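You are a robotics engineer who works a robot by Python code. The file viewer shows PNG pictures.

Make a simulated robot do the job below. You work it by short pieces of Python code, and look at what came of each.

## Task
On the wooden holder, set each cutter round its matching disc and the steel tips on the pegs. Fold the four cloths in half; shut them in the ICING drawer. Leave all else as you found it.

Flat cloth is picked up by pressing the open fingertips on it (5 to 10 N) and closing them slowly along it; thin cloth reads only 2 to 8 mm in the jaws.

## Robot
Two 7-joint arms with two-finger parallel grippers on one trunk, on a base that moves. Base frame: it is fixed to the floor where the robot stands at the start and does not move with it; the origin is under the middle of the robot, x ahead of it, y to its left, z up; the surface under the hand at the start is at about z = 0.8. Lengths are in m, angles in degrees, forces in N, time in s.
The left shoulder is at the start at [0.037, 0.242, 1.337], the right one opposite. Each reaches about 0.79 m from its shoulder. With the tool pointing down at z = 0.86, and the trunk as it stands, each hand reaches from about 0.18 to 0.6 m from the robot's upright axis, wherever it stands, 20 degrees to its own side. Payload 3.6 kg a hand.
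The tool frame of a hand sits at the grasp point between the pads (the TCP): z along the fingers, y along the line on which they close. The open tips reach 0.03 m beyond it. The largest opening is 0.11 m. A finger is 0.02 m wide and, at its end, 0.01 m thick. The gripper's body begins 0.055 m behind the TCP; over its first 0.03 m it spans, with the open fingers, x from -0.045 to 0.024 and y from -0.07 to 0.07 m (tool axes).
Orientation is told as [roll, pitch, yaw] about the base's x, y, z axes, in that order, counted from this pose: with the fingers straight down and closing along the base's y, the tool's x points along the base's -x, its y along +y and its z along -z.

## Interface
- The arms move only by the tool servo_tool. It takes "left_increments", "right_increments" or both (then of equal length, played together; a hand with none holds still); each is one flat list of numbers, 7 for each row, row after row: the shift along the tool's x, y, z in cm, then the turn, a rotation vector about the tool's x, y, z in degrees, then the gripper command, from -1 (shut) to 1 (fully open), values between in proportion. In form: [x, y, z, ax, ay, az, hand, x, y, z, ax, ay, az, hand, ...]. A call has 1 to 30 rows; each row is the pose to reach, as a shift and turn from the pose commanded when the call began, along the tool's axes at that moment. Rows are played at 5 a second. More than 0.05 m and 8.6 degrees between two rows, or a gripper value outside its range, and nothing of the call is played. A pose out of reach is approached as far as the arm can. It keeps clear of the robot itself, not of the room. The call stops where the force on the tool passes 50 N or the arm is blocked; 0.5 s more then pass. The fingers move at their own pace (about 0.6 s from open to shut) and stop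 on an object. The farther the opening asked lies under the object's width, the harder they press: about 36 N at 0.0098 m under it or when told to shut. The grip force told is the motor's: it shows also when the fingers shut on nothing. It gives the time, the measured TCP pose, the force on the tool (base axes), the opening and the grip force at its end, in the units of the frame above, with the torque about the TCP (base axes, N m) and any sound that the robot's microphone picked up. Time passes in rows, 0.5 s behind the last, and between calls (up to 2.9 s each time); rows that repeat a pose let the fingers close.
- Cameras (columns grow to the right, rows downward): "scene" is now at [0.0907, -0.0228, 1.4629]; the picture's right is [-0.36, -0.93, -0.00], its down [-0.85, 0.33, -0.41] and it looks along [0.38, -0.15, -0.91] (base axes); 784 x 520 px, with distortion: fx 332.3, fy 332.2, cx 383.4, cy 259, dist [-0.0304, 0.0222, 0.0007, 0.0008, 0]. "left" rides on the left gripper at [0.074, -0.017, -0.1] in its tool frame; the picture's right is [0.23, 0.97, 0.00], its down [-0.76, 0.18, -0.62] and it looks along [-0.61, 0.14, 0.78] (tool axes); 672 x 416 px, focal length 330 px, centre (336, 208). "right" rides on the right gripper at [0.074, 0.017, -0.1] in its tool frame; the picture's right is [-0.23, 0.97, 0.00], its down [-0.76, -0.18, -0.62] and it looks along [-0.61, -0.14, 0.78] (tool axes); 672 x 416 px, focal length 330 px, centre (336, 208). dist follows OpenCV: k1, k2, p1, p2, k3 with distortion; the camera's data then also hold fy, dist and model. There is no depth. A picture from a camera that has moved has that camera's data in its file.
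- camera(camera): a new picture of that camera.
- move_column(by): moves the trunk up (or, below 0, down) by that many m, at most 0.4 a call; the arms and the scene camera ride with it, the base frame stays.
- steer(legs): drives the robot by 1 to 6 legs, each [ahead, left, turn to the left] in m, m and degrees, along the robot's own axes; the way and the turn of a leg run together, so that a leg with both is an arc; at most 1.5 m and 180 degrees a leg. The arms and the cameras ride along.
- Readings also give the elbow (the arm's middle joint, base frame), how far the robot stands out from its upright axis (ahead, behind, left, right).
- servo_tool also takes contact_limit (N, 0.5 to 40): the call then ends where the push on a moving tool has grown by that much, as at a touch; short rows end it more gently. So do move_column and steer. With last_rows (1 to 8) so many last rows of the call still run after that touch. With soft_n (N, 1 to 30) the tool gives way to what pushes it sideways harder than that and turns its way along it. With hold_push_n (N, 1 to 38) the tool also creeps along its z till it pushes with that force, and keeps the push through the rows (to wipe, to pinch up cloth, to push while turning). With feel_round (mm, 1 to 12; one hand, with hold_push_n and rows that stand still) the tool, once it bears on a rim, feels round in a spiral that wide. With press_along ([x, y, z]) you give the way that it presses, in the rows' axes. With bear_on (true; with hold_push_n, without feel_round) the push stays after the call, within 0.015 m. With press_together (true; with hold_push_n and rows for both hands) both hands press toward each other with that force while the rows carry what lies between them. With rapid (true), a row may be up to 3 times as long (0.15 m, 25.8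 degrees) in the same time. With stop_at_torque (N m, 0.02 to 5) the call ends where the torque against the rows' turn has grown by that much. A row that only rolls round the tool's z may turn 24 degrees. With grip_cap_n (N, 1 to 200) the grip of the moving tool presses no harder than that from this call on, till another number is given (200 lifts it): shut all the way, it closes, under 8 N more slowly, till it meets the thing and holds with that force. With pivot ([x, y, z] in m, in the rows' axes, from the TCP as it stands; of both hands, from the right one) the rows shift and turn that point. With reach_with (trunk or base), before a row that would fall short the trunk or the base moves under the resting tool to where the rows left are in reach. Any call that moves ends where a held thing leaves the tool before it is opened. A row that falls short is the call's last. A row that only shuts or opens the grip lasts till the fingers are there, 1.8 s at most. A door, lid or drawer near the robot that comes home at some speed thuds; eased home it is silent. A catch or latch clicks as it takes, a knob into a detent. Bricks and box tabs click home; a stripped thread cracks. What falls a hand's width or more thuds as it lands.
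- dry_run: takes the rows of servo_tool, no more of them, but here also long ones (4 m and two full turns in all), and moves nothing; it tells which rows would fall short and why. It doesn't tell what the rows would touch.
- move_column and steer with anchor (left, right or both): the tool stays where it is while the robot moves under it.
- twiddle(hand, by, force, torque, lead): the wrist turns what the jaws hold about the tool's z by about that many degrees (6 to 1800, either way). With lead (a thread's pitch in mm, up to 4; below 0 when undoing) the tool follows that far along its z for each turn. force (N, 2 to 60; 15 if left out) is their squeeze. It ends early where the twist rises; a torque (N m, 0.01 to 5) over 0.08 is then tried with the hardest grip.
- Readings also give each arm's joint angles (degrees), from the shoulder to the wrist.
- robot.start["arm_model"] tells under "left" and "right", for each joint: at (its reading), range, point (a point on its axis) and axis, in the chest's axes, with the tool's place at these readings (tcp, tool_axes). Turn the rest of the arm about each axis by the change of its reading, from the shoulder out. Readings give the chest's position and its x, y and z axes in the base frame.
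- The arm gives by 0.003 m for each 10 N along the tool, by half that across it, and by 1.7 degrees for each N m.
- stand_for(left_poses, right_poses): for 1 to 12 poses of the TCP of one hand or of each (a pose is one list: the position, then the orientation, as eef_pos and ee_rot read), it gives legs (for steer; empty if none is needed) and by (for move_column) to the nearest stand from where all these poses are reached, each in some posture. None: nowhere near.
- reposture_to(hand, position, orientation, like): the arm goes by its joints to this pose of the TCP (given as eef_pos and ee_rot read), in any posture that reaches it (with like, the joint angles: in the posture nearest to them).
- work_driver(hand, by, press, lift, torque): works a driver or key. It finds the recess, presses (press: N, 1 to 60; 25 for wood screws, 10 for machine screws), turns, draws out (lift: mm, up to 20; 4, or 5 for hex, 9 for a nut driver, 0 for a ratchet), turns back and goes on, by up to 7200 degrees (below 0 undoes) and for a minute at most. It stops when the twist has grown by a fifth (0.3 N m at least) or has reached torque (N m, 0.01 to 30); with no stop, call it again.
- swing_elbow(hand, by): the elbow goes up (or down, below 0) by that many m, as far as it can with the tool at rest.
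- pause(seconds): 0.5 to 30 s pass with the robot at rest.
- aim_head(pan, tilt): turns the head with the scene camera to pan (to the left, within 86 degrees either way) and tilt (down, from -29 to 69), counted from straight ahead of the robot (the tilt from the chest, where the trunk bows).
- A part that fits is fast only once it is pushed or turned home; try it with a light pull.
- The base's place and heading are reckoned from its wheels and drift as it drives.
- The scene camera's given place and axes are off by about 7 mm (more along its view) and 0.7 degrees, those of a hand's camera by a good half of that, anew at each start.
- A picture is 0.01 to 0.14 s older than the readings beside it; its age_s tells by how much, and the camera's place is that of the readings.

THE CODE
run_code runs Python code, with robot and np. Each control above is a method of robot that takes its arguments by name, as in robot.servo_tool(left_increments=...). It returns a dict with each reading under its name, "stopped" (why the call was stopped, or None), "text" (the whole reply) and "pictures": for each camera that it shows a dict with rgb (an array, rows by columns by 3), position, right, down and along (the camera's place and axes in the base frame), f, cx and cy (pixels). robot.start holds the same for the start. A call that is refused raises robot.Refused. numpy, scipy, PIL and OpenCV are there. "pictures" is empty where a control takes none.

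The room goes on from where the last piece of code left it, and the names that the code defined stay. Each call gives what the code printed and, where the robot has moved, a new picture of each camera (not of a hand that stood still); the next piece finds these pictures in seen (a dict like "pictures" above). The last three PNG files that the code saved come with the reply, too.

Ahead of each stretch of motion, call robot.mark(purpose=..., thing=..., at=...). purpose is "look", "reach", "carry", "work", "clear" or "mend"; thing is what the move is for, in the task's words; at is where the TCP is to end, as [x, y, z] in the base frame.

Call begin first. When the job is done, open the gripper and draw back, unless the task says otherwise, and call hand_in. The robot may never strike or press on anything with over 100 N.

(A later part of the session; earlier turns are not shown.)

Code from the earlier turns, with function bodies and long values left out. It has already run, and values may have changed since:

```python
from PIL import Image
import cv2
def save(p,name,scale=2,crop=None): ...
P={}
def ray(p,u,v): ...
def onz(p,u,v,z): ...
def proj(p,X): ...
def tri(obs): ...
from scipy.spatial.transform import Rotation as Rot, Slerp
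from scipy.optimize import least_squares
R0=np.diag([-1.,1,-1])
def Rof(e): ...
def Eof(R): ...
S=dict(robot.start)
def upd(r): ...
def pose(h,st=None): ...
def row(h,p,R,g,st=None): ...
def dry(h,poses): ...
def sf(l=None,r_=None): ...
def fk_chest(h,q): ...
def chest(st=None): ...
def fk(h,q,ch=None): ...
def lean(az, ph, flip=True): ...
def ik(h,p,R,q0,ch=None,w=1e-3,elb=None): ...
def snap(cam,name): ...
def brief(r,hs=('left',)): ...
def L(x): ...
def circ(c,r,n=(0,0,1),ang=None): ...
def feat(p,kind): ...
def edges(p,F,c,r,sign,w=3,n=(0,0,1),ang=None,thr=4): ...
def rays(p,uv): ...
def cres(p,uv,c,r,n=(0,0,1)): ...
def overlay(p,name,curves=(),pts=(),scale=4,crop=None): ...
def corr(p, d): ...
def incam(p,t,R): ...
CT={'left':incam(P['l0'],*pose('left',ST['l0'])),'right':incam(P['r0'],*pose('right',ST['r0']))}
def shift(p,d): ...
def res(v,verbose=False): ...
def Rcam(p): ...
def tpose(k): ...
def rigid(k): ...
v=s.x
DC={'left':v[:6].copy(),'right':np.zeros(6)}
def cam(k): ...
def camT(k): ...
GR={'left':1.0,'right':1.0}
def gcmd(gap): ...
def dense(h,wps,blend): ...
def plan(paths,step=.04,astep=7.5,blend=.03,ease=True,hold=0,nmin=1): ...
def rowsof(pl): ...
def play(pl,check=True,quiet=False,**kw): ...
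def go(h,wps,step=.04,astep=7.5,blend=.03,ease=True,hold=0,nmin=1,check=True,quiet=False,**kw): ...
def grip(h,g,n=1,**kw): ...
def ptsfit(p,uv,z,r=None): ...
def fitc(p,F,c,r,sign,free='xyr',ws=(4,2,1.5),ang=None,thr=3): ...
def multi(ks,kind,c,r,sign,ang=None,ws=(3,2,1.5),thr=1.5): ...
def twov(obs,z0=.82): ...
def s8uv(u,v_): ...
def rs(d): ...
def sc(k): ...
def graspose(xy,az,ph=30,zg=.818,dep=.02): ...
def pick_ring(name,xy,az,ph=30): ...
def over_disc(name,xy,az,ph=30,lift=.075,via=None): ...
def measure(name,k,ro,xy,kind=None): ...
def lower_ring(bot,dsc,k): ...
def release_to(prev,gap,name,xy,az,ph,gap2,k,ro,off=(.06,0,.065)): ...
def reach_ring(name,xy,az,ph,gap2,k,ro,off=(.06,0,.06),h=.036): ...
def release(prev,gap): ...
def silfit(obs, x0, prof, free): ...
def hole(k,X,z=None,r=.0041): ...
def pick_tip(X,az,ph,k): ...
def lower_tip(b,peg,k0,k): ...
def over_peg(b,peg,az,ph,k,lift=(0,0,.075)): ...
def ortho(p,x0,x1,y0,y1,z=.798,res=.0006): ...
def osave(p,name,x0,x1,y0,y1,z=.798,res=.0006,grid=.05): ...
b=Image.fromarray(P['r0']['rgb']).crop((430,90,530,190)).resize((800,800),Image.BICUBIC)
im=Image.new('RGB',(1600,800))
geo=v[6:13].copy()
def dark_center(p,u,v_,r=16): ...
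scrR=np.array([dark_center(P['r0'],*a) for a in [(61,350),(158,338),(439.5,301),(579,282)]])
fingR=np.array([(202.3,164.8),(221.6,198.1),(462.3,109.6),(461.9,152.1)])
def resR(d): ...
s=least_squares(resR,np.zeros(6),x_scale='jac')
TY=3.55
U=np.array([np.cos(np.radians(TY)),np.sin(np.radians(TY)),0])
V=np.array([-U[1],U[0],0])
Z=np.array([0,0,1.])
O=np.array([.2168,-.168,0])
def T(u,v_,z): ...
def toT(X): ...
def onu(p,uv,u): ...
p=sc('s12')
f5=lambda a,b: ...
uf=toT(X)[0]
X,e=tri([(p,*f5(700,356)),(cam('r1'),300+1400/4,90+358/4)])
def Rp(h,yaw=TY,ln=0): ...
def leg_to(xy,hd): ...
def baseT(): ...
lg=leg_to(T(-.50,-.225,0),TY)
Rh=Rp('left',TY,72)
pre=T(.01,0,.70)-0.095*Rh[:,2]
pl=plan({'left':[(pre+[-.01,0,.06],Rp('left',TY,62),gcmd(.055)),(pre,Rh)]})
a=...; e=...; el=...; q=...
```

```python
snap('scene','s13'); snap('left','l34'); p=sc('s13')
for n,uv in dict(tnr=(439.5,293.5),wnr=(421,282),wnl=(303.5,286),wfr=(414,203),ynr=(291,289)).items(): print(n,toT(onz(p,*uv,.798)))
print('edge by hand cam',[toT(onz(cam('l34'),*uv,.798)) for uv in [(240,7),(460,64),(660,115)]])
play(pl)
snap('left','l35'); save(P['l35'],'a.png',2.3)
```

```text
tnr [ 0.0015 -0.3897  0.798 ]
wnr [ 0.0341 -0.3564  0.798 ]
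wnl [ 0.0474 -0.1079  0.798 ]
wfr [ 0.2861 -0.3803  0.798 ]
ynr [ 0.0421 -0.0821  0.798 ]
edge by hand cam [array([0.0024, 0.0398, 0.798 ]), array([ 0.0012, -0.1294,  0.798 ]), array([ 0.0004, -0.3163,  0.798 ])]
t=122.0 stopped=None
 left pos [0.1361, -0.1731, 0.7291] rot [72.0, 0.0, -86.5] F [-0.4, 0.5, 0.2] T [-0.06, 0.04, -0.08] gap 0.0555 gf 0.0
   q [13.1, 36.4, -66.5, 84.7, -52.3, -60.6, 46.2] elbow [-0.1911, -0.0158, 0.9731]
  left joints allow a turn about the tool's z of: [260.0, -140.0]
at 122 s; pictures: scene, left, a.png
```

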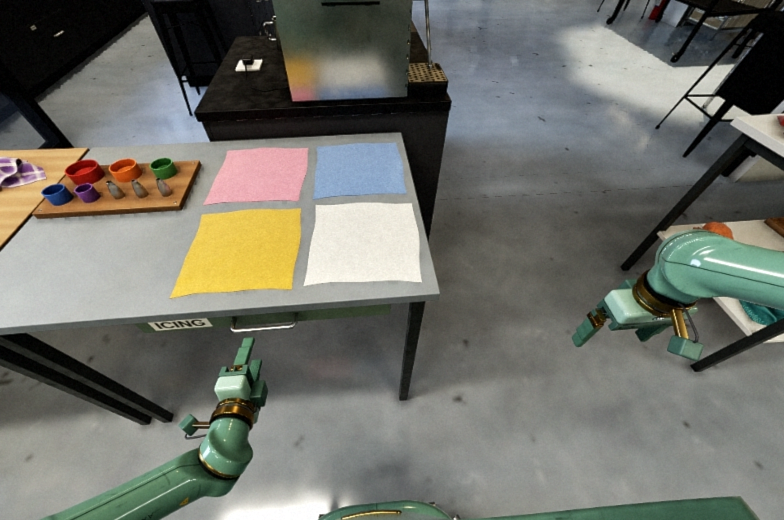

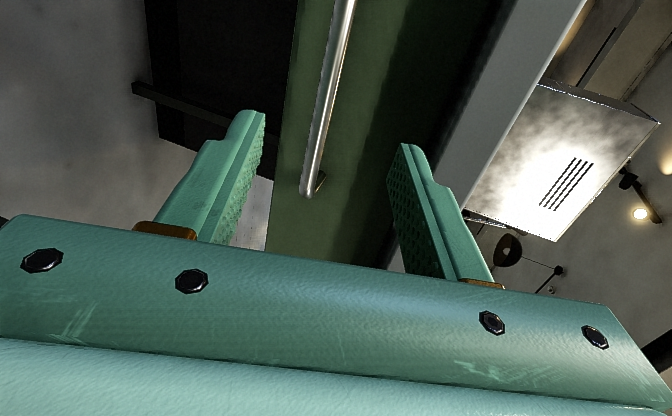

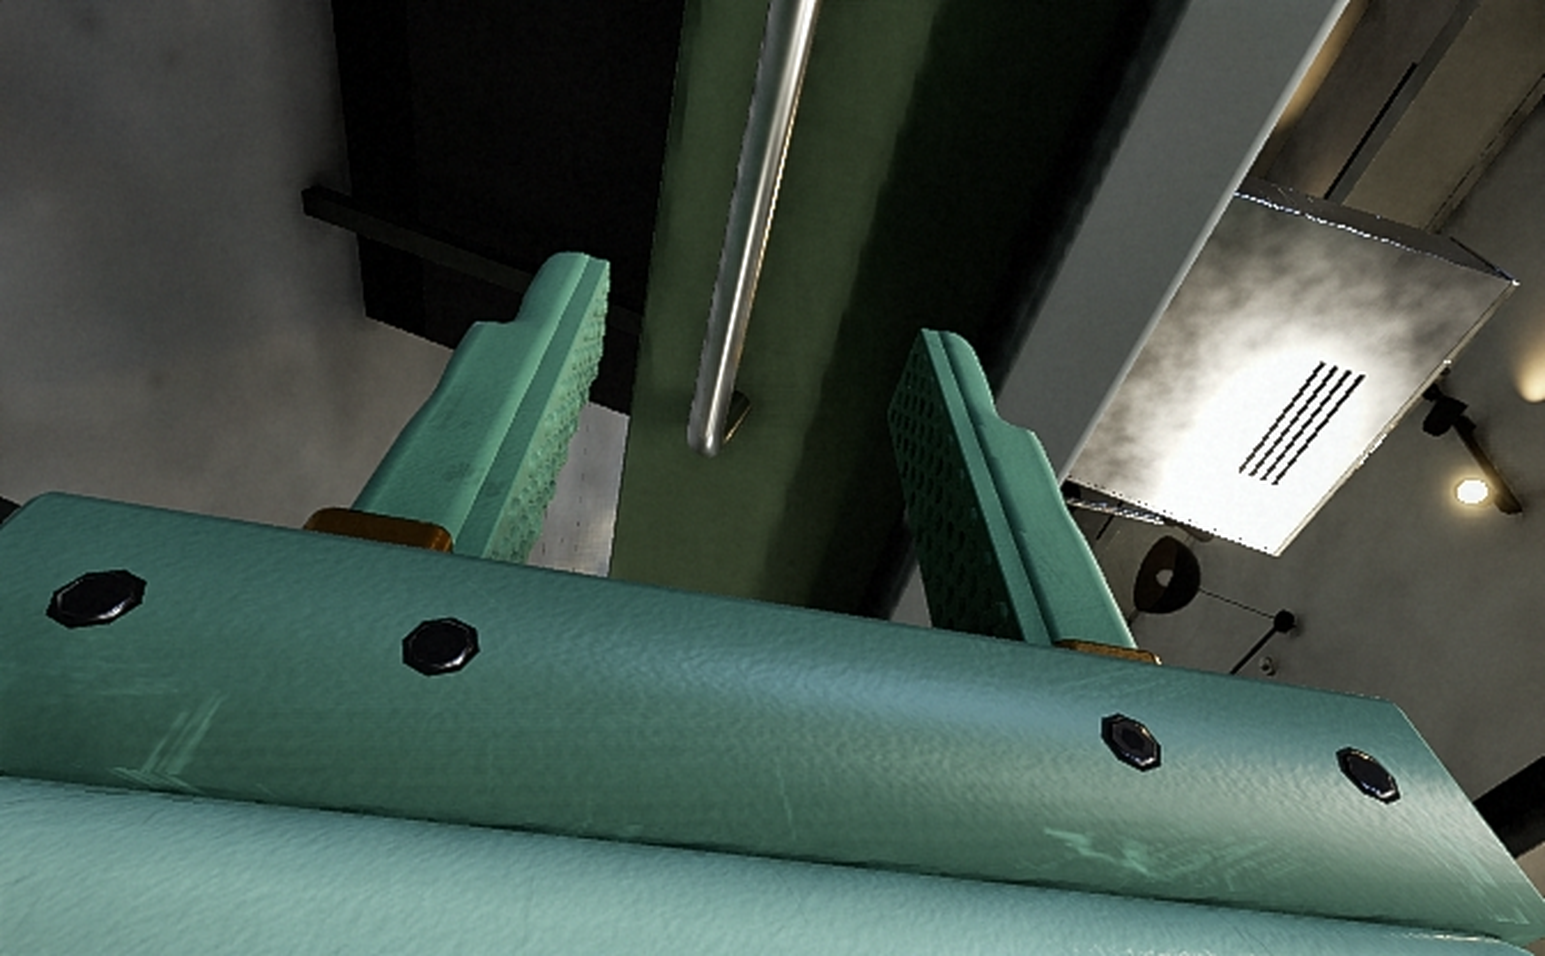

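```python
def lineV(obs):
    A=[];b=[]
    for p,uvs in obs:
        for uv in uvs:
            o,d=ray(p,*uv); o=toT(o); d=np.array([d@U,d[2]]); n=np.array([-d[1],d[0]]); n/=np.linalg.norm(n); A.append(n); b.append(n@o[[0,2]])
    x=np.linalg.lstsq(np.array(A),np.array(b),rcond=None)[0]; return x,(np.array(A)@x-b)*1000
q=dict(P['l35']); q['rgb']=(255*(q['rgb']/255.)**.45).astype(np.uint8); save(q,'a.png',4,(250,0,600,280))
save(P['l34'],'b.png',8,(225,0,390,65))
print('bar',lineV([(cam('l35'),np.array([(793,2),(748,230),(712,420)])/2.3),(cam('l34'),[(250,20),(300,32.5),(355,46)])]))
print('bottom edge',lineV([(cam('l35'),np.array([(685,2),(648,300),(612,570)])/2.3),(sc('s13'),[(142,334),(390,314.5)])]))
print('table top edge',lineV([(cam('l35'),np.array([(1348,2),(1066,478)])/2.3),(cam('l34'),[(240,7),(460,64)])]))
print('root',onu(cam('l35'),(738/2.3,400/2.3),.043),'table lower',onu(cam('l35'),(1190/2.3,1),0.001))
```

```text
bar (array([0.0077, 0.6972]), array([ 1.0073,  0.1939, -1.1959, -0.0985,  0.0619,  0.0225]))
bottom edge (array([0.0429, 0.6588]), array([ 1.1004, -0.1388, -0.946 , -1.0193,  1.0016]))
table top edge (array([0.0023, 0.7946]), array([ 0.2066, -0.2038, -0.6259,  0.6258]))
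root [ 0.043  -0.0742  0.6966] table lower [0.001  0.0661 0.7701]
at 122 s; pictures: a.png, b.png
```

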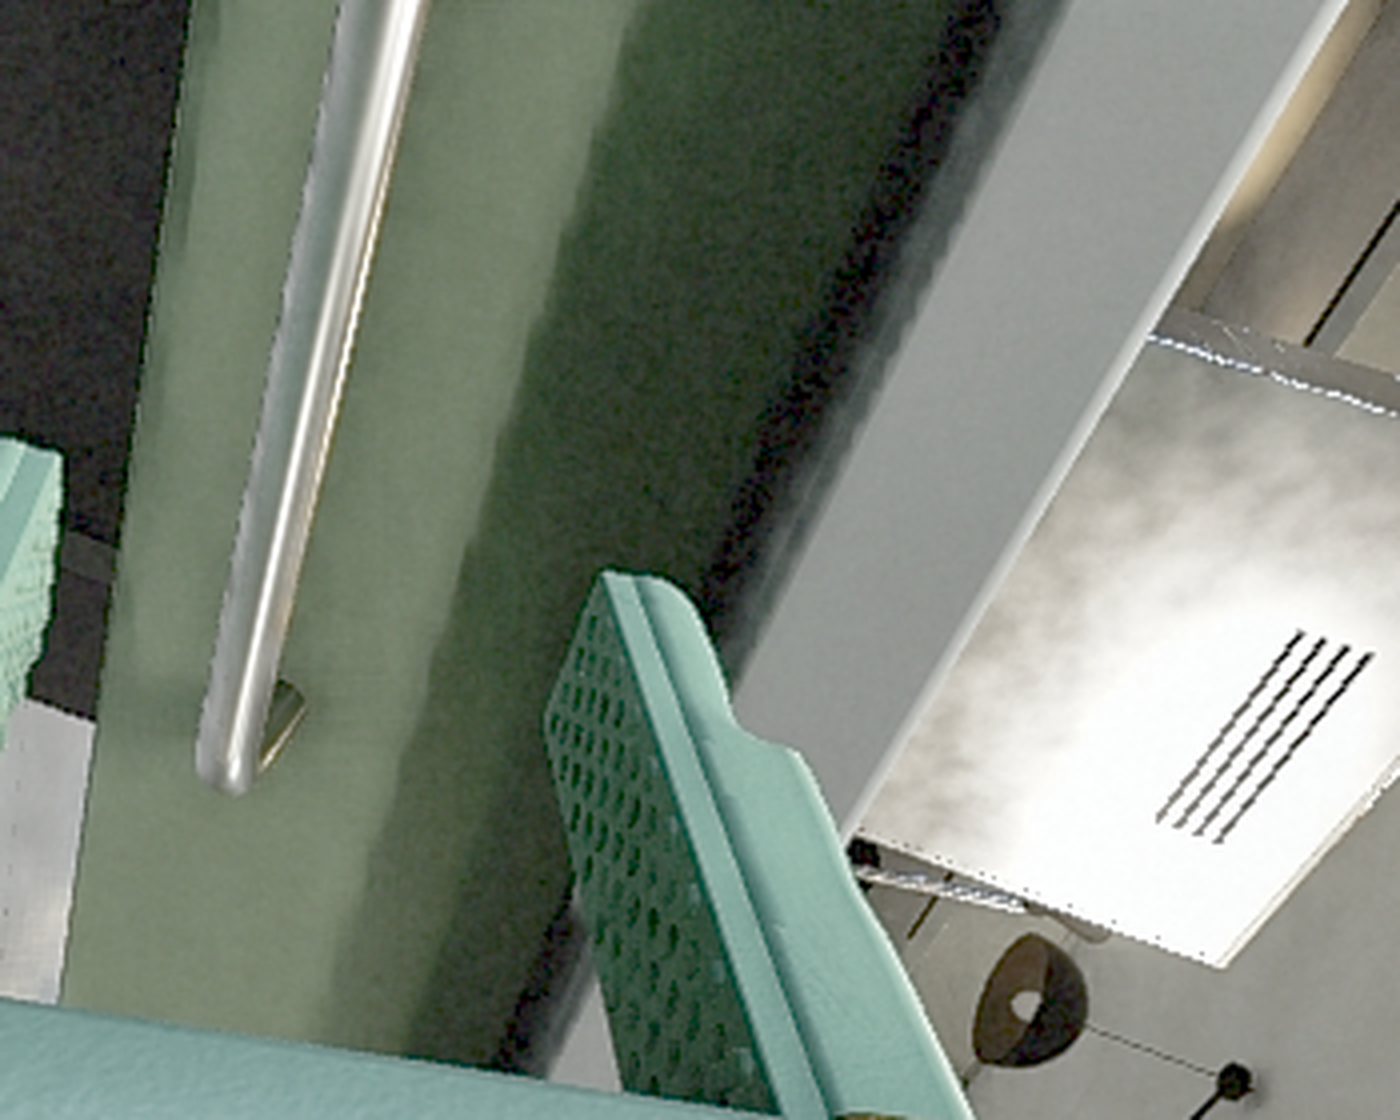

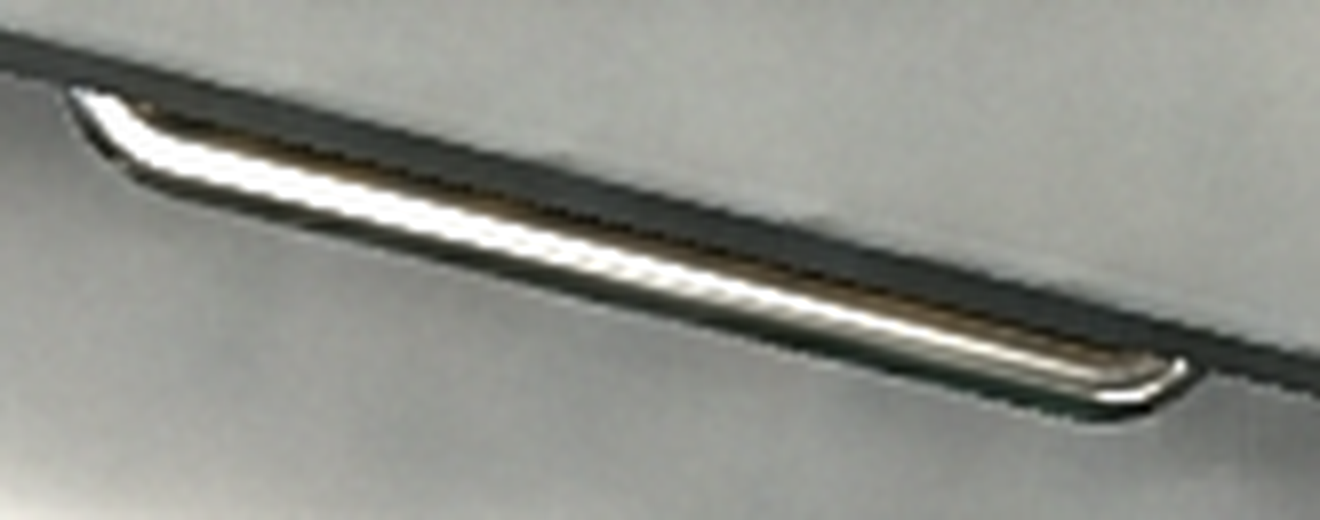

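```python
ph=T(.0077,0,.697)-0.012*Rh[:,2]
robot.mark(purpose='reach',thing='ICING drawer handle',at=L(ph))
go('left',[(ph,Rh,gcmd(.04))],step=.025,quiet=True)
grip('left',-1,grip_cap_n=60)
t,R=pose('left'); hand0=t.copy()
robot.mark(purpose='work',thing='ICING drawer',at=L(t-.22*U))
wp=[(t-d*U,R,-1) for d in (.004,.012,.025,.043,.065,.089,.113,.137,.160,.182,.200,.213,.22)]
r=play({'left':wp},soft_n=6)
snap('scene','s14'); save(P['s14'],'a.png',3.5,(80,190,480,480)); print(toT(pose('left')[0])-toT(hand0))
```

```text
t=124.1 stopped=None
 left pos [0.2143, -0.1678, 0.7014] rot [72.4, 0.0, -86.5] F [1.2, 0.5, 1.4] T [-0.13, -0.07, -0.17] gap 0.0106 gf 36.1
   q [23.6, 26.9, -67.7, 62.8, -59.1, -50.9, 53.4] elbow [-0.1348, -0.0588, 0.9631]
  left joints allow a turn about the tool's z of: [260.0, -120.0]
t=127.0 stopped=None
 left pos [-0.0052, -0.1818, 0.7021] rot [72.3, -0.3, -86.4] F [2.1, -0.8, 0.8] T [-0.21, 0.01, -0.03] gap 0.0106 gf 36.6
   q [-5.4, 36.8, -65.0, 86.4, -66.1, -72.1, 58.7] elbow [-0.2761, -0.0191, 0.973]
  left joints allow a turn about the tool's z of: [280.0, -110.0]
[-0.2199 -0.0004  0.0007]
at 127 s; pictures: scene, left, a.png
```

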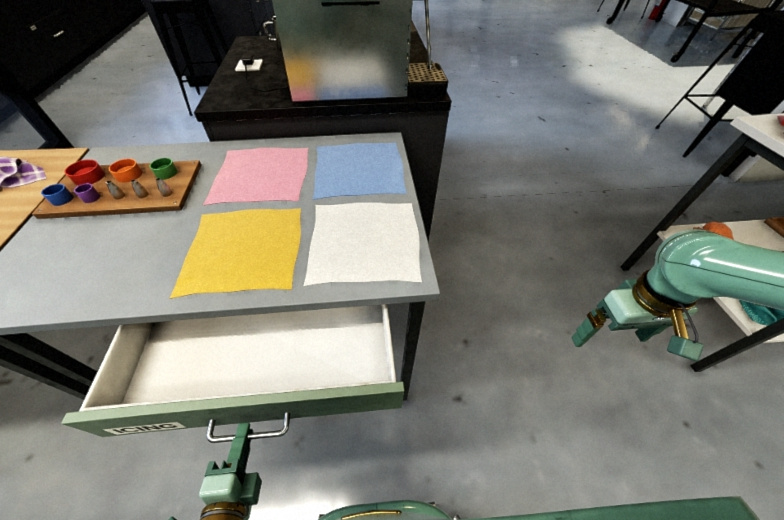

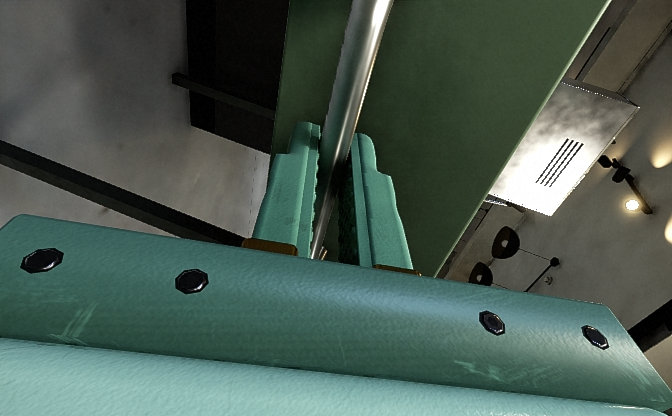

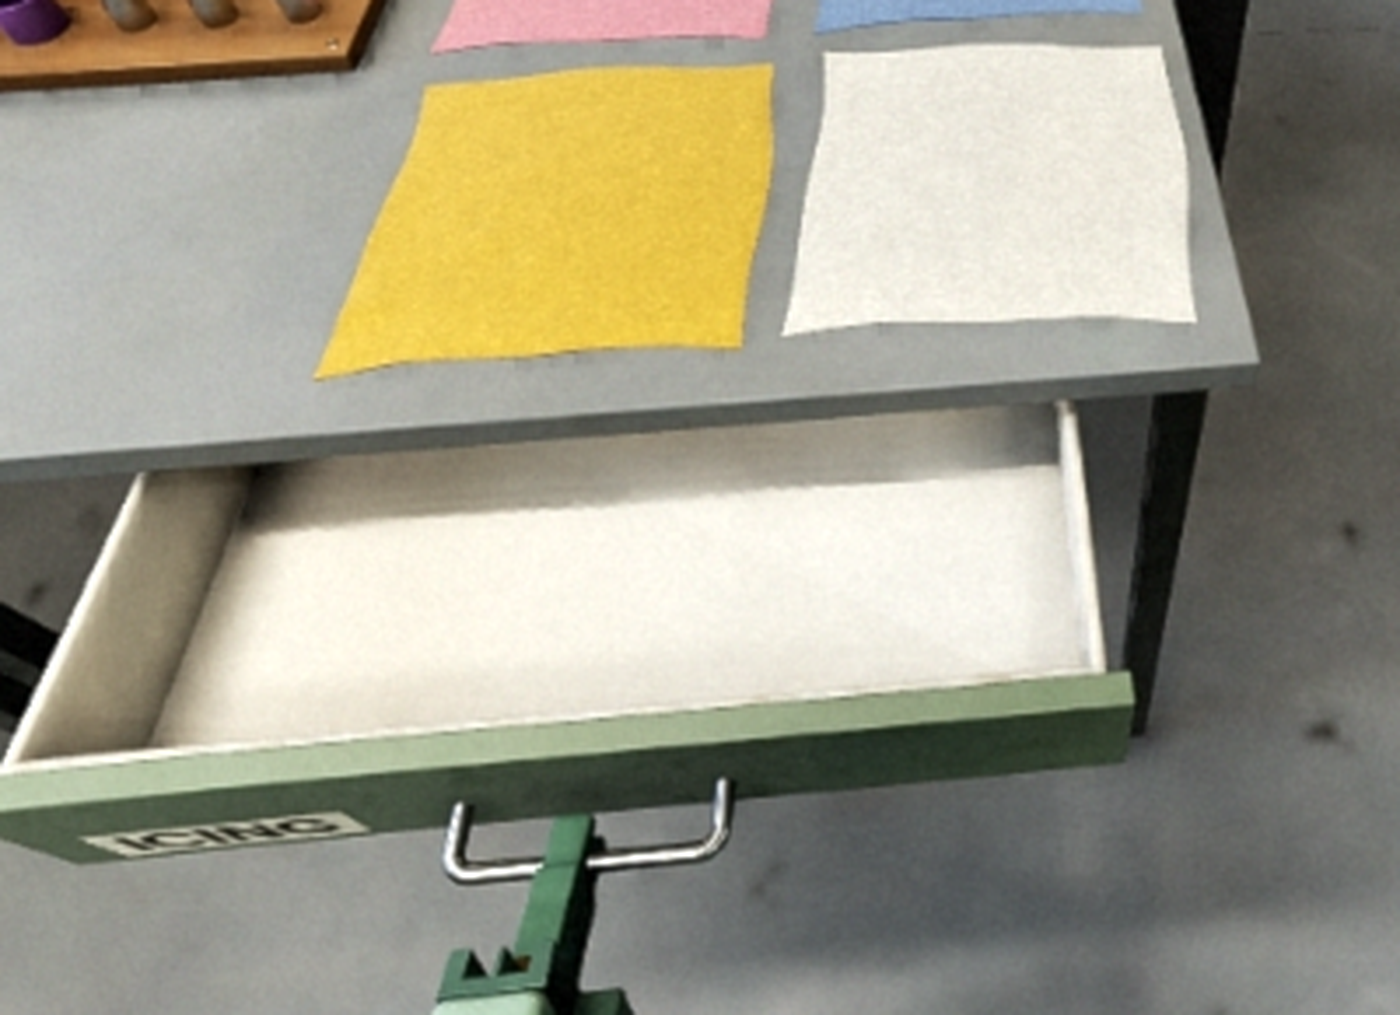

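```python
p=sc('s14'); g=lambda a,b:(80+a/3.5,190+b/3.5)
print('panel top outer',onu(p,g(1135,702),.043-.22),onu(cam('l35'),(1,1),0)*0)
zt=onu(p,g(1135,702),.043-.22)[2]
print('panel inner',toT(onz(p,*g(1130,672),zt)),'wall tops',toT(onz(p,*g(140,475),zt-.015)),toT(onz(p,*g(20,760),zt-.015)),toT(onz(p,*g(1068,402),zt-.015)),toT(onz(p,*g(1100,665),zt-.015)))
for z in (.665,.672,.68): print(z,'floor corners',toT(onz(p,*g(245,510),z)),toT(onz(p,*g(150,742),z)),toT(onz(p,*g(1058,470),z)),toT(onz(p,*g(1086,665),z)))
ct=corr(CT['left'],DC['left'])
for uv in [(20,214),(608,305)]:
    o,d=ray(ct,*uv); print('body corner',o+d*(.023-o[0])/d[0])
t,R=pose('left')
robot.mark(purpose='work',thing='ICING drawer',at=L(t-.10*U))
r=go('left',[(t-.10*U,R)],step=.01,ease=False,contact_limit=12); DOPEN=(hand0-pose('left')[0])@U; print(DOPEN)
snap('scene','s15')
```

```text
panel top outer [-0.177  -0.2932  0.7661] [-0. -0.  0.]
panel inner [-0.1616 -0.2927  0.7661] wall tops [0.0146 0.2835 0.7511] [-0.148   0.2767  0.7511] [ 0.0135 -0.2776  0.7511] [-0.1512 -0.2785  0.7511]
0.665 floor corners [0.0337 0.2744 0.665 ] [-0.1148  0.2774  0.665 ] [ 0.0133 -0.271   0.665 ] [-0.1204 -0.2757  0.665 ]
0.672 floor corners [0.0297 0.2694 0.672 ] [-0.1173  0.2723  0.672 ] [ 0.0096 -0.2707  0.672 ] [-0.1229 -0.2753  0.672 ]
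0.68 floor corners [0.0252 0.2636 0.68  ] [-0.1202  0.2665  0.68  ] [ 0.0053 -0.2703  0.68  ] [-0.1257 -0.2749  0.68  ]
body corner [ 0.023  -0.0533 -0.0552]
body corner [ 0.023   0.054  -0.0548]
t=131.5 stopped=None
 left pos [-0.1052, -0.1879, 0.7026] rot [72.2, -0.3, -86.4] F [2.6, -0.8, 0.3] T [-0.13, 0.02, -0.04] gap 0.0106 gf 35.9
   q [-17.0, 36.7, -65.6, 85.9, -72.4, -82.1, 66.7] elbow [-0.328, -0.0229, 0.9869]
  left joints allow a turn about the tool's z of: [290.0, -100.0]
0.3201315083549394
at 132 s; pictures: scene, left
```

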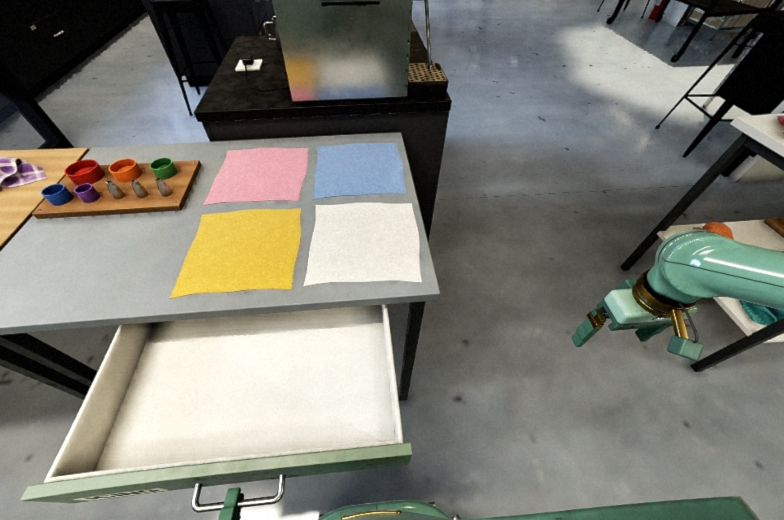

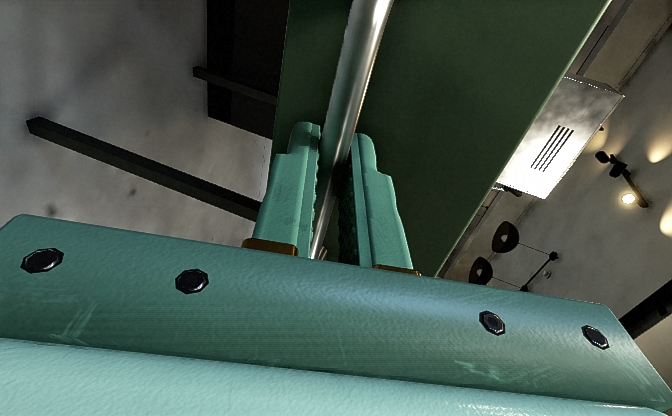

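```python
def orthoT(p,u0,u1,v0,v1,z=.798,res=.0006):
    us=u1-res*(np.arange(int((u1-u0)/res))+.5); vs=v1-res*(np.arange(int((v1-v0)/res))+.5); A,B=np.meshgrid(us,vs,indexing='ij')
    pts=O+np.outer(A.ravel(),U)+np.outer(B.ravel(),V)+z*Z; uv=proj(p,pts); uv[((pts-p['position'])@p['along'])<.01]=-10
    return cv2.remap(p['rgb'],(uv[:,0]-.5).reshape(A.shape).astype(np.float32),(uv[:,1]-.5).reshape(A.shape).astype(np.float32),cv2.INTER_CUBIC)
def osaveT(p,name,u0,u1,v0,v1,z=.798,res=.0006,grid=.05,marks=(),gamma=1):
    im=orthoT(p,u0,u1,v0,v1,z,res); im=(255*(im/255.)**gamma).astype(np.uint8).copy()
    for a in np.arange(np.ceil(u0/grid)*grid,u1,grid):
        r_=int((u1-a)/res); cv2.putText(im,'%.2f'%a,(2,r_+4),0,.45,(255,0,0),1)
        for b in np.arange(np.ceil(v0/grid)*grid,v1,grid): cv2.drawMarker(im,(int((v1-b)/res),r_),(255,0,0),cv2.MARKER_CROSS,7,1)
    for b in np.arange(np.ceil(v0/grid)*grid,v1,grid): cv2.putText(im,'%.2f'%b,(int((v1-b)/res)-20,12),0,.45,(255,0,0),1)
    for a,b in marks: cv2.circle(im,(int((v1-b)/res),int((u1-a)/res)),6,(0,200,0),2)
    Image.fromarray(im).save(name)
osaveT(sc('s15'),'a.png',-.03,.66,-.43,.25)
def pl6(p,R): return L(np.r_[p,Eof(R)])
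wl,wr=T(.168,-.148,.83),T(.156,-.336,.83)
print('pinch',sf([pl6(wl,Rp('left',0))],[pl6(wr,Rp('right',0))]))
print('pinch+lay',sf([pl6(wl,Rp('left',0)),pl6(T(-.18,-.04,.71),Rp('left'))],[pl6(wr,Rp('right',0)),pl6(T(-.18,-.23,.71),Rp('right'))]))
for ln in (25,35,45):
    Rs=lean(TY,ln); print('slide',ln,sf([pl6(T(.35,-.15,.8)-.03*Rs[:,2],Rs)],[pl6(T(.35,-.33,.8)-.03*Rs[:,2],Rs)]))
for u in (.2,.23,.26,.3): print(u,sf([pl6(T(u,-.148,.83),Rp('left'))],[pl6(T(u,-.33,.83),Rp('right'))]))
```

```text
pinch legs: [[0.225, -0.225, 0.0]] | by: -0.2
pinch+lay legs: [[0.075, 0.0, 0.0]] | by: -0.1
slide 25 legs: [[0.225, -0.225, 0.0], [0.0, 0.0, 15.0]] | by: -0.2
slide 35 legs: [[0.225, -0.225, 0.0], [0.0, 0.0, 15.0]] | by: -0.2
slide 45 legs: [[0.225, -0.225, 0.0], [0.0, 0.0, 15.0]] | by: -0.2
0.2 legs: [[0.225, -0.225, 0.0], [0.0, 0.0, 15.0]] | by: -0.1
0.23 legs: [[0.225, -0.225, 0.0], [0.0, 0.0, 15.0]] | by: -0.2
0.26 legs: [[0.225, -0.225, 0.0], [0.0, 0.0, 15.0]] | by: -0.2
0.3 legs: [[0.375, -0.375, 0.0], [0.0, 0.0, 30.0]] | by: -0.2
at 132 s; pictures: scene, a.png
```

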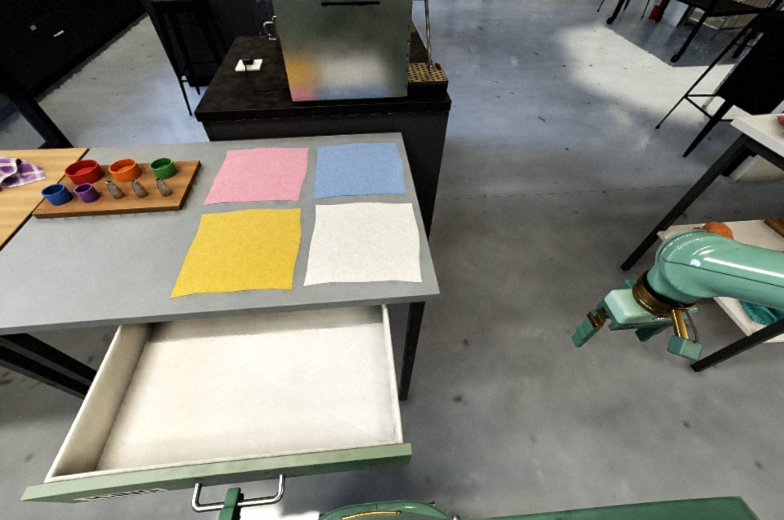

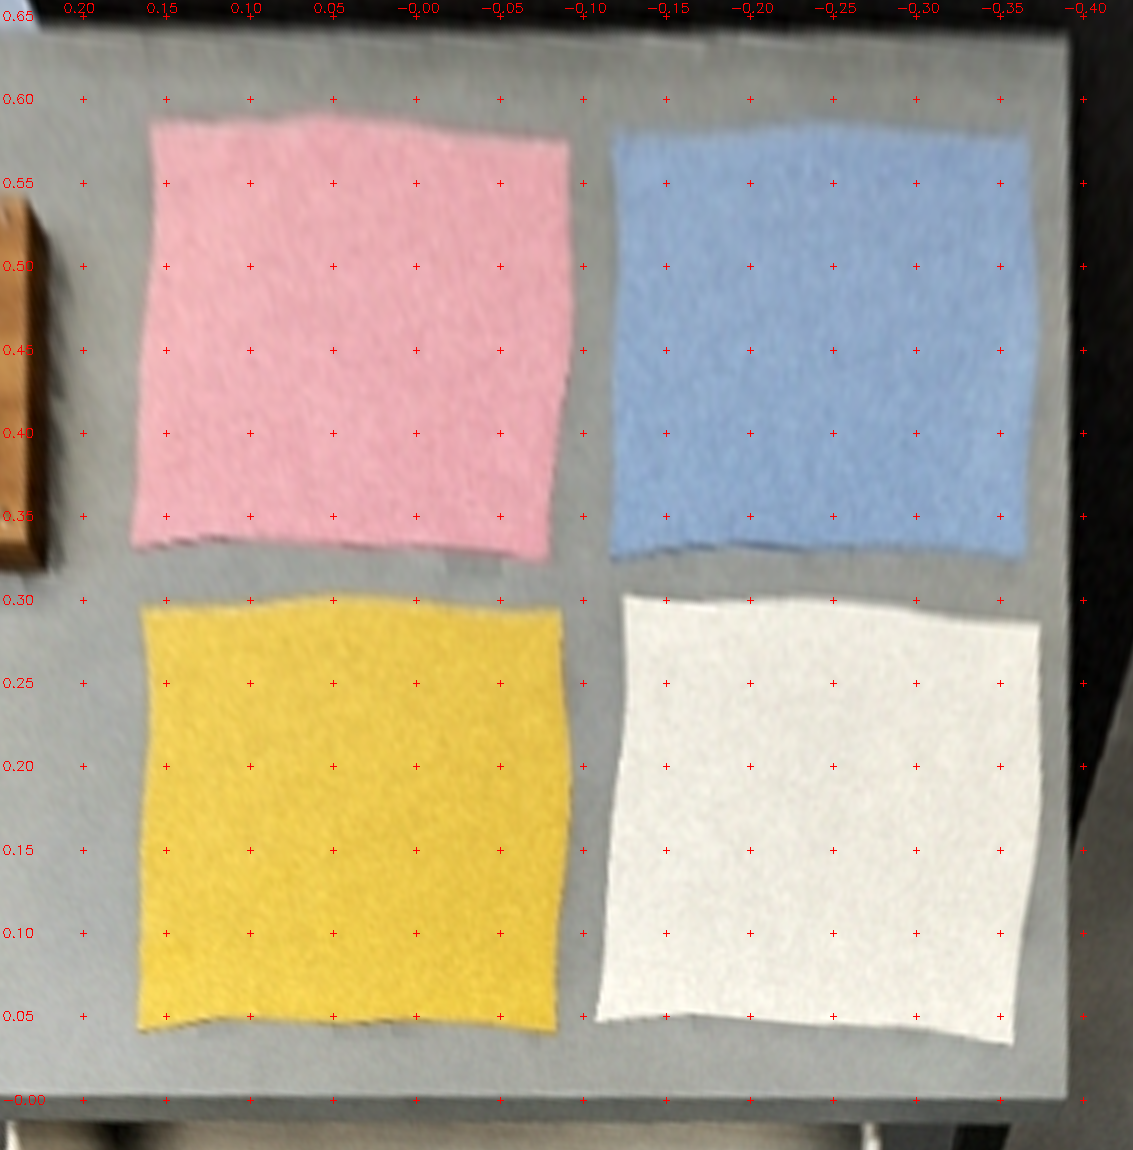

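```python
t,R=pose('left'); tr,Rr=pose('right')
wpL=[(t-.036*R[:,2],R),(T(-.355,0,.81),Rp('left',TY,60)),(T(-.26,0,.91),Rp('left',TY,25)),(T(-.15,-.03,.98),Rp('left',TY,0),gcmd(.05))]
wpR=[(tr,Rr),(T(-.13,-.64,.88),Rp('right',TY-70)),(T(-.11,-.57,.93),Rp('right',TY-35)),(T(-.08,-.48,.98),Rp('right',TY),gcmd(.05))]
GRs=dict(GR); GR['left']=gcmd(.04)
pl=plan({'left':wpL,'right':wpR},blend=.02); GR.update(GRs)
d=robot.dry_run(**rowsof(pl))['text']; print(len(pl['left']),d)
if 'every' in d:
    release('ICING drawer handle',.04)
    robot.mark(purpose='reach',thing='white cloth',at=L(wl))
    play(pl); snap('left','l36'); snap('right','r2'); snap('scene','s16')
    save(P['l36'],'a.png',2); save(P['r2'],'b.png',2)
```

```text
15 left hand would fall short: row 7, 8, 9, 10, 11, 12, 13, 14, 15 (row 7: joint 4 at its end (1 is at the shoulder); short by 0.015 m and 4.0 degrees; another posture of the arm reaches the last pose; with reach_with the robot looks for a place from which the rows are in reach)
at 132 s; pictures: scene
```

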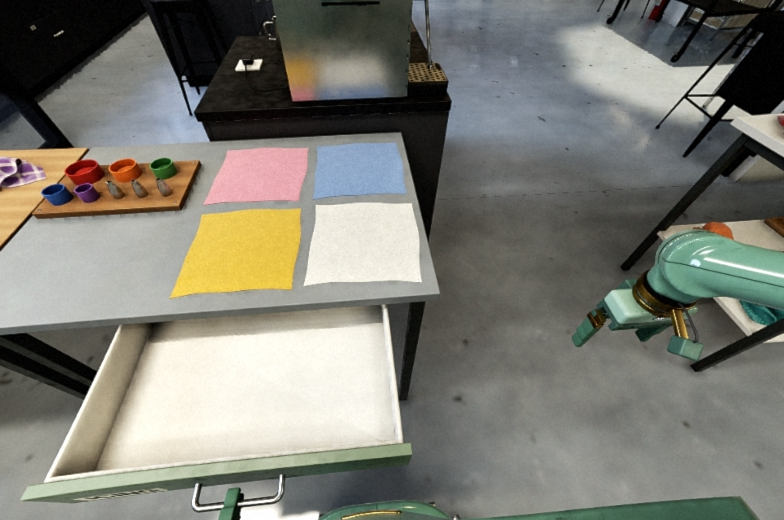

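```python
wpL=[(t-.036*R[:,2],R),(T(-.355,0,.855),Rp('left',TY,75)),(T(-.20,0,.875),Rp('left',TY,58)),(T(-.11,-.02,.91),Rp('left',TY,28)),(T(-.09,-.05,.97),Rp('left',TY,0),gcmd(.05))]
wpR=[(tr,Rr),(T(-.13,-.66,.87),Rp('right',TY-75)),(T(-.12,-.61,.90),Rp('right',TY-50)),(T(-.10,-.55,.94),Rp('right',TY-25)),(T(-.08,-.48,.97),Rp('right',TY),gcmd(.05))]
GRs=dict(GR); GR['left']=gcmd(.04)
pl=plan({'left':wpL,'right':wpR},blend=.025); GR.update(GRs)
d=robot.dry_run(**rowsof(pl))['text']; print(len(pl['left']),d)
if 'every' in d:
    release('ICING drawer handle',.04)
    robot.mark(purpose='reach',thing='white cloth',at=L(wl))
    play(pl); snap('left','l36'); snap('right','r2'); snap('scene','s16')
    save(P['l36'],'a.png',2); save(P['r2'],'b.png',2)
```

```text
18 every row is in reach
t=136.3 stopped=None
 left pos [0.132, -0.2217, 0.9695] rot [-0.2, -0.2, -86.0] F [-0.1, 0.7, 0.1] T [-0.1, -0.02, -0.01] gap 0.0498 gf 0.0
   q [54.0, 37.7, -52.9, 115.8, 118.6, -141.6, 28.4] elbow [-0.031, 0.0022, 1.0749]
 right pos [0.1673, -0.6526, 0.9702] rot [0.1, -0.1, 93.4] F [0.3, 0.4, -0.2] T [-0.04, 0.04, 0.01] gap 0.0496 gf 0.0
   q [72.9, 54.9, -76.0, 114.7, 111.9, -110.6, 3.8] elbow [0.004, -0.892, 1.164]
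  left joints allow a turn about the tool's z of: [210.0, -160.0] | right joints allow a turn about the tool's z of: [170.0, -200.0]
at 136 s; pictures: scene, right, left, a.png, b.png
```

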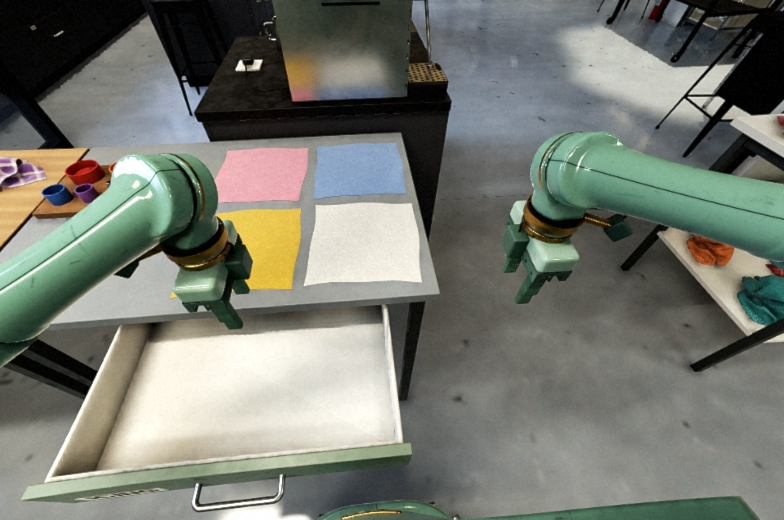

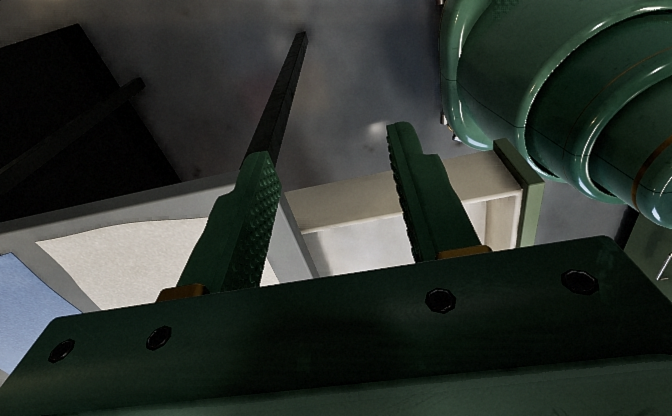

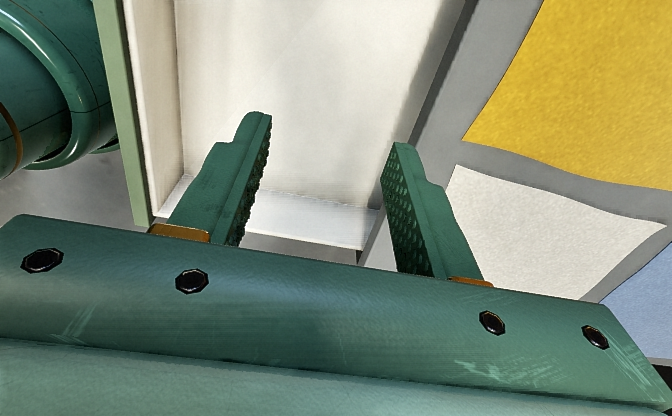

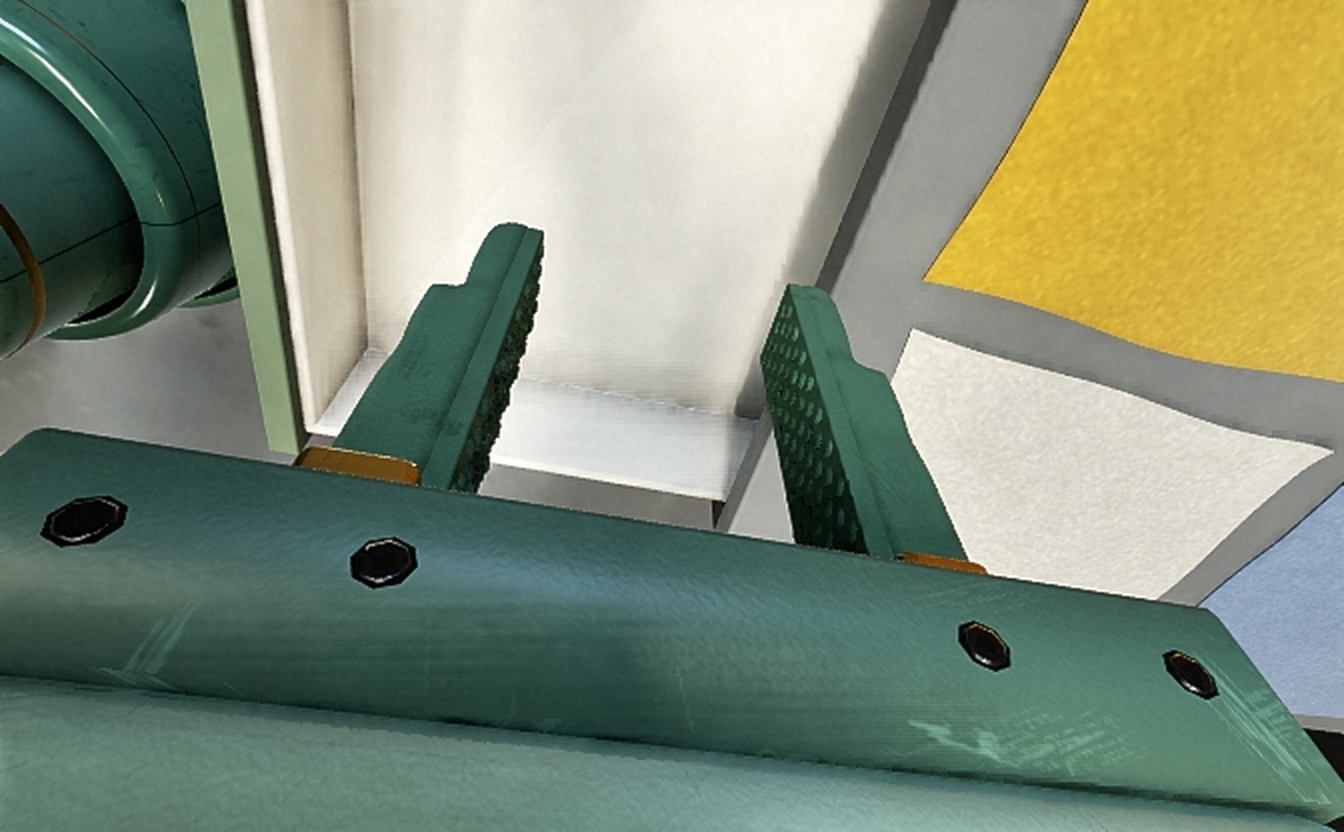

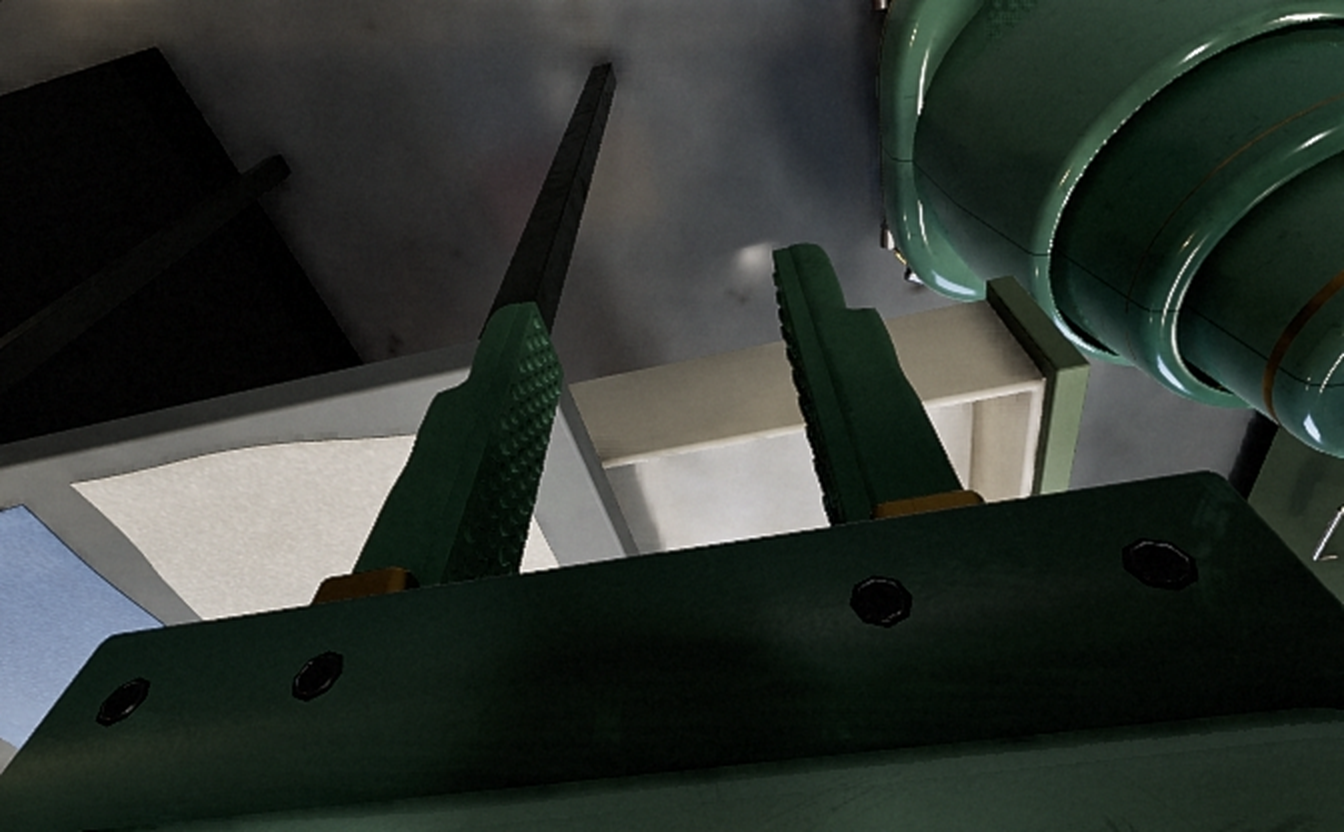

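```python
def onv(p,uv,v_):
    o,d=ray(p,*uv); return toT(o+d*((T(0,v_,0)-o)@V)/(d@V))
bu,bv=baseT()[0]
for uv in [(885,160),(915,163),(980,212),(1050,255),(1130,305),(1175,330),(1270,380),(1330,385)]: print('R',onv(cam('r2'),(uv[0]/2,uv[1]/2),bv)-[bu,bv,0])
for uv in [(218,207),(195,215),(143,222),(40,262),(2,280)]: print('L',onv(cam('l36'),(uv[0]/2,uv[1]/2),bv)-[bu,bv,0])
def side(p,v_,u0=-.75,u1=-.1,z0=0.0,z1=1.1,res=.0015):
    us=u0+res*np.arange(int((u1-u0)/res)); zs=z1-res*np.arange(int((z1-z0)/res)); B,A=np.meshgrid(zs,us,indexing='ij')
    pts=O+np.outer(A.ravel(),U)+v_*V+np.outer(B.ravel(),Z); uv=proj(p,pts); uv[((pts-p['position'])@p['along'])<.01]=-10
    im=cv2.remap(p['rgb'],(uv[:,0]-.5).reshape(A.shape).astype(np.float32),(uv[:,1]-.5).reshape(A.shape).astype(np.float32),cv2.INTER_CUBIC); im=(255*(im/255.)**.6).astype(np.uint8)
    px=lambda u,z:(int((u-u0)/res),int((z1-z)/res))
    for u in np.arange(-.7,-.1,.1):
        for z in np.arange(.1,1.1,.1): cv2.drawMarker(im,px(u,z),(255,0,0),cv2.MARKER_CROSS,7,1)
    for z in np.arange(.1,1.1,.1): cv2.putText(im,'%.1f'%z,px(u0,z),0,.45,(255,0,0),1)
    cv2.rectangle(im,px(.043-DOPEN,.766),px(0,.658),(255,255,0),1); cv2.circle(im,px(.0077-DOPEN,.697),3,(255,255,0),1); cv2.line(im,px(bu,0),px(bu,1.1),(0,255,255),1)
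    return im
Image.fromarray(np.hstack([side(cam('r2'),bv),side(cam('l36'),bv)])).save('a.png')
```

```text
R [0.1962 0.     0.2013]
R [0.168  0.     0.2335]
R [0.1505 0.     0.4023]
R [0.1302 0.     0.5148]
R [0.1134 0.     0.6127]
R [0.1038 0.     0.6534]
R [0.0854 0.     0.7217]
R [0.0604 0.     0.7351]
L [0.1261 0.     0.6089]
L [0.1206 0.     0.6271]
L [0.1016 0.     0.6505]
L [0.0869 0.     0.7176]
L [0.0844 0.     0.7411]
at 136 s; pictures: a.png
```

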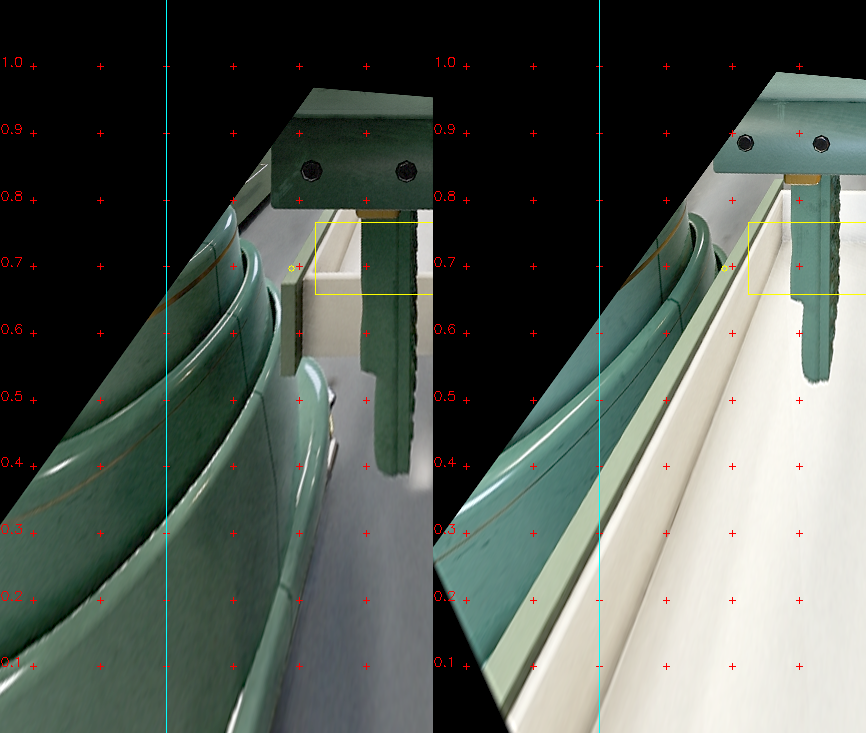

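```python
print('pinch',sf([pl6(wl,Rp('left',0))],[pl6(wr,Rp('right',0))]))
for u in (.06,.09,.12,.14,.2,.23): print(u,sf([pl6(T(u,-.148,.83),Rp('left'))],[pl6(T(u,-.33,.83),Rp('right'))]))
print('low',sf([pl6(T(-.2,-.6,.45),Rp('right'))] and None,[pl6(T(-.2,-.6,.45),Rp('right'))]), '|', sf(None,[pl6(T(-.25,-.55,.3),Rp('right'))]))
print(dry('left',[(wl,Rp('left',0))])['text']); print(dry('right',[(wr,Rp('right',0))])['text'])
```

```text
pinch legs: [[0.225, -0.225, 0.0], [0.0, 0.0, 15.0]] | by: -0.1
0.06 legs: [] | by: -0.2
0.09 legs: [[0.075, 0.0, 0.0]] | by: -0.1
0.12 legs: [] | by: -0.3
0.14 legs: [] | by: -0.3
0.2 legs: [[0.225, -0.225, 0.0], [0.0, 0.0, 15.0]] | by: -0.1
0.23 legs: [[0.225, -0.225, 0.0], [0.0, 0.0, 15.0]] | by: -0.2
low legs: [] | by: -0.2 | legs: [] | by: -0.3
left hand would fall short: row 1 (row 1: the arm is stretched; short by 0.066 m and 1.0 degrees; the last pose is in reach with the trunk moved by -0.25 m; with reach_with the robot looks for a place from which the rows are in reach)
right hand would fall short: row 1 (row 1: the arm is stretched; short by 0.052 m and 0.0 degrees; the last pose is in reach with the trunk moved by -0.2 m; with reach_with the robot looks for a place from which the rows are in reach)
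at 136 s; pictures: scene
```

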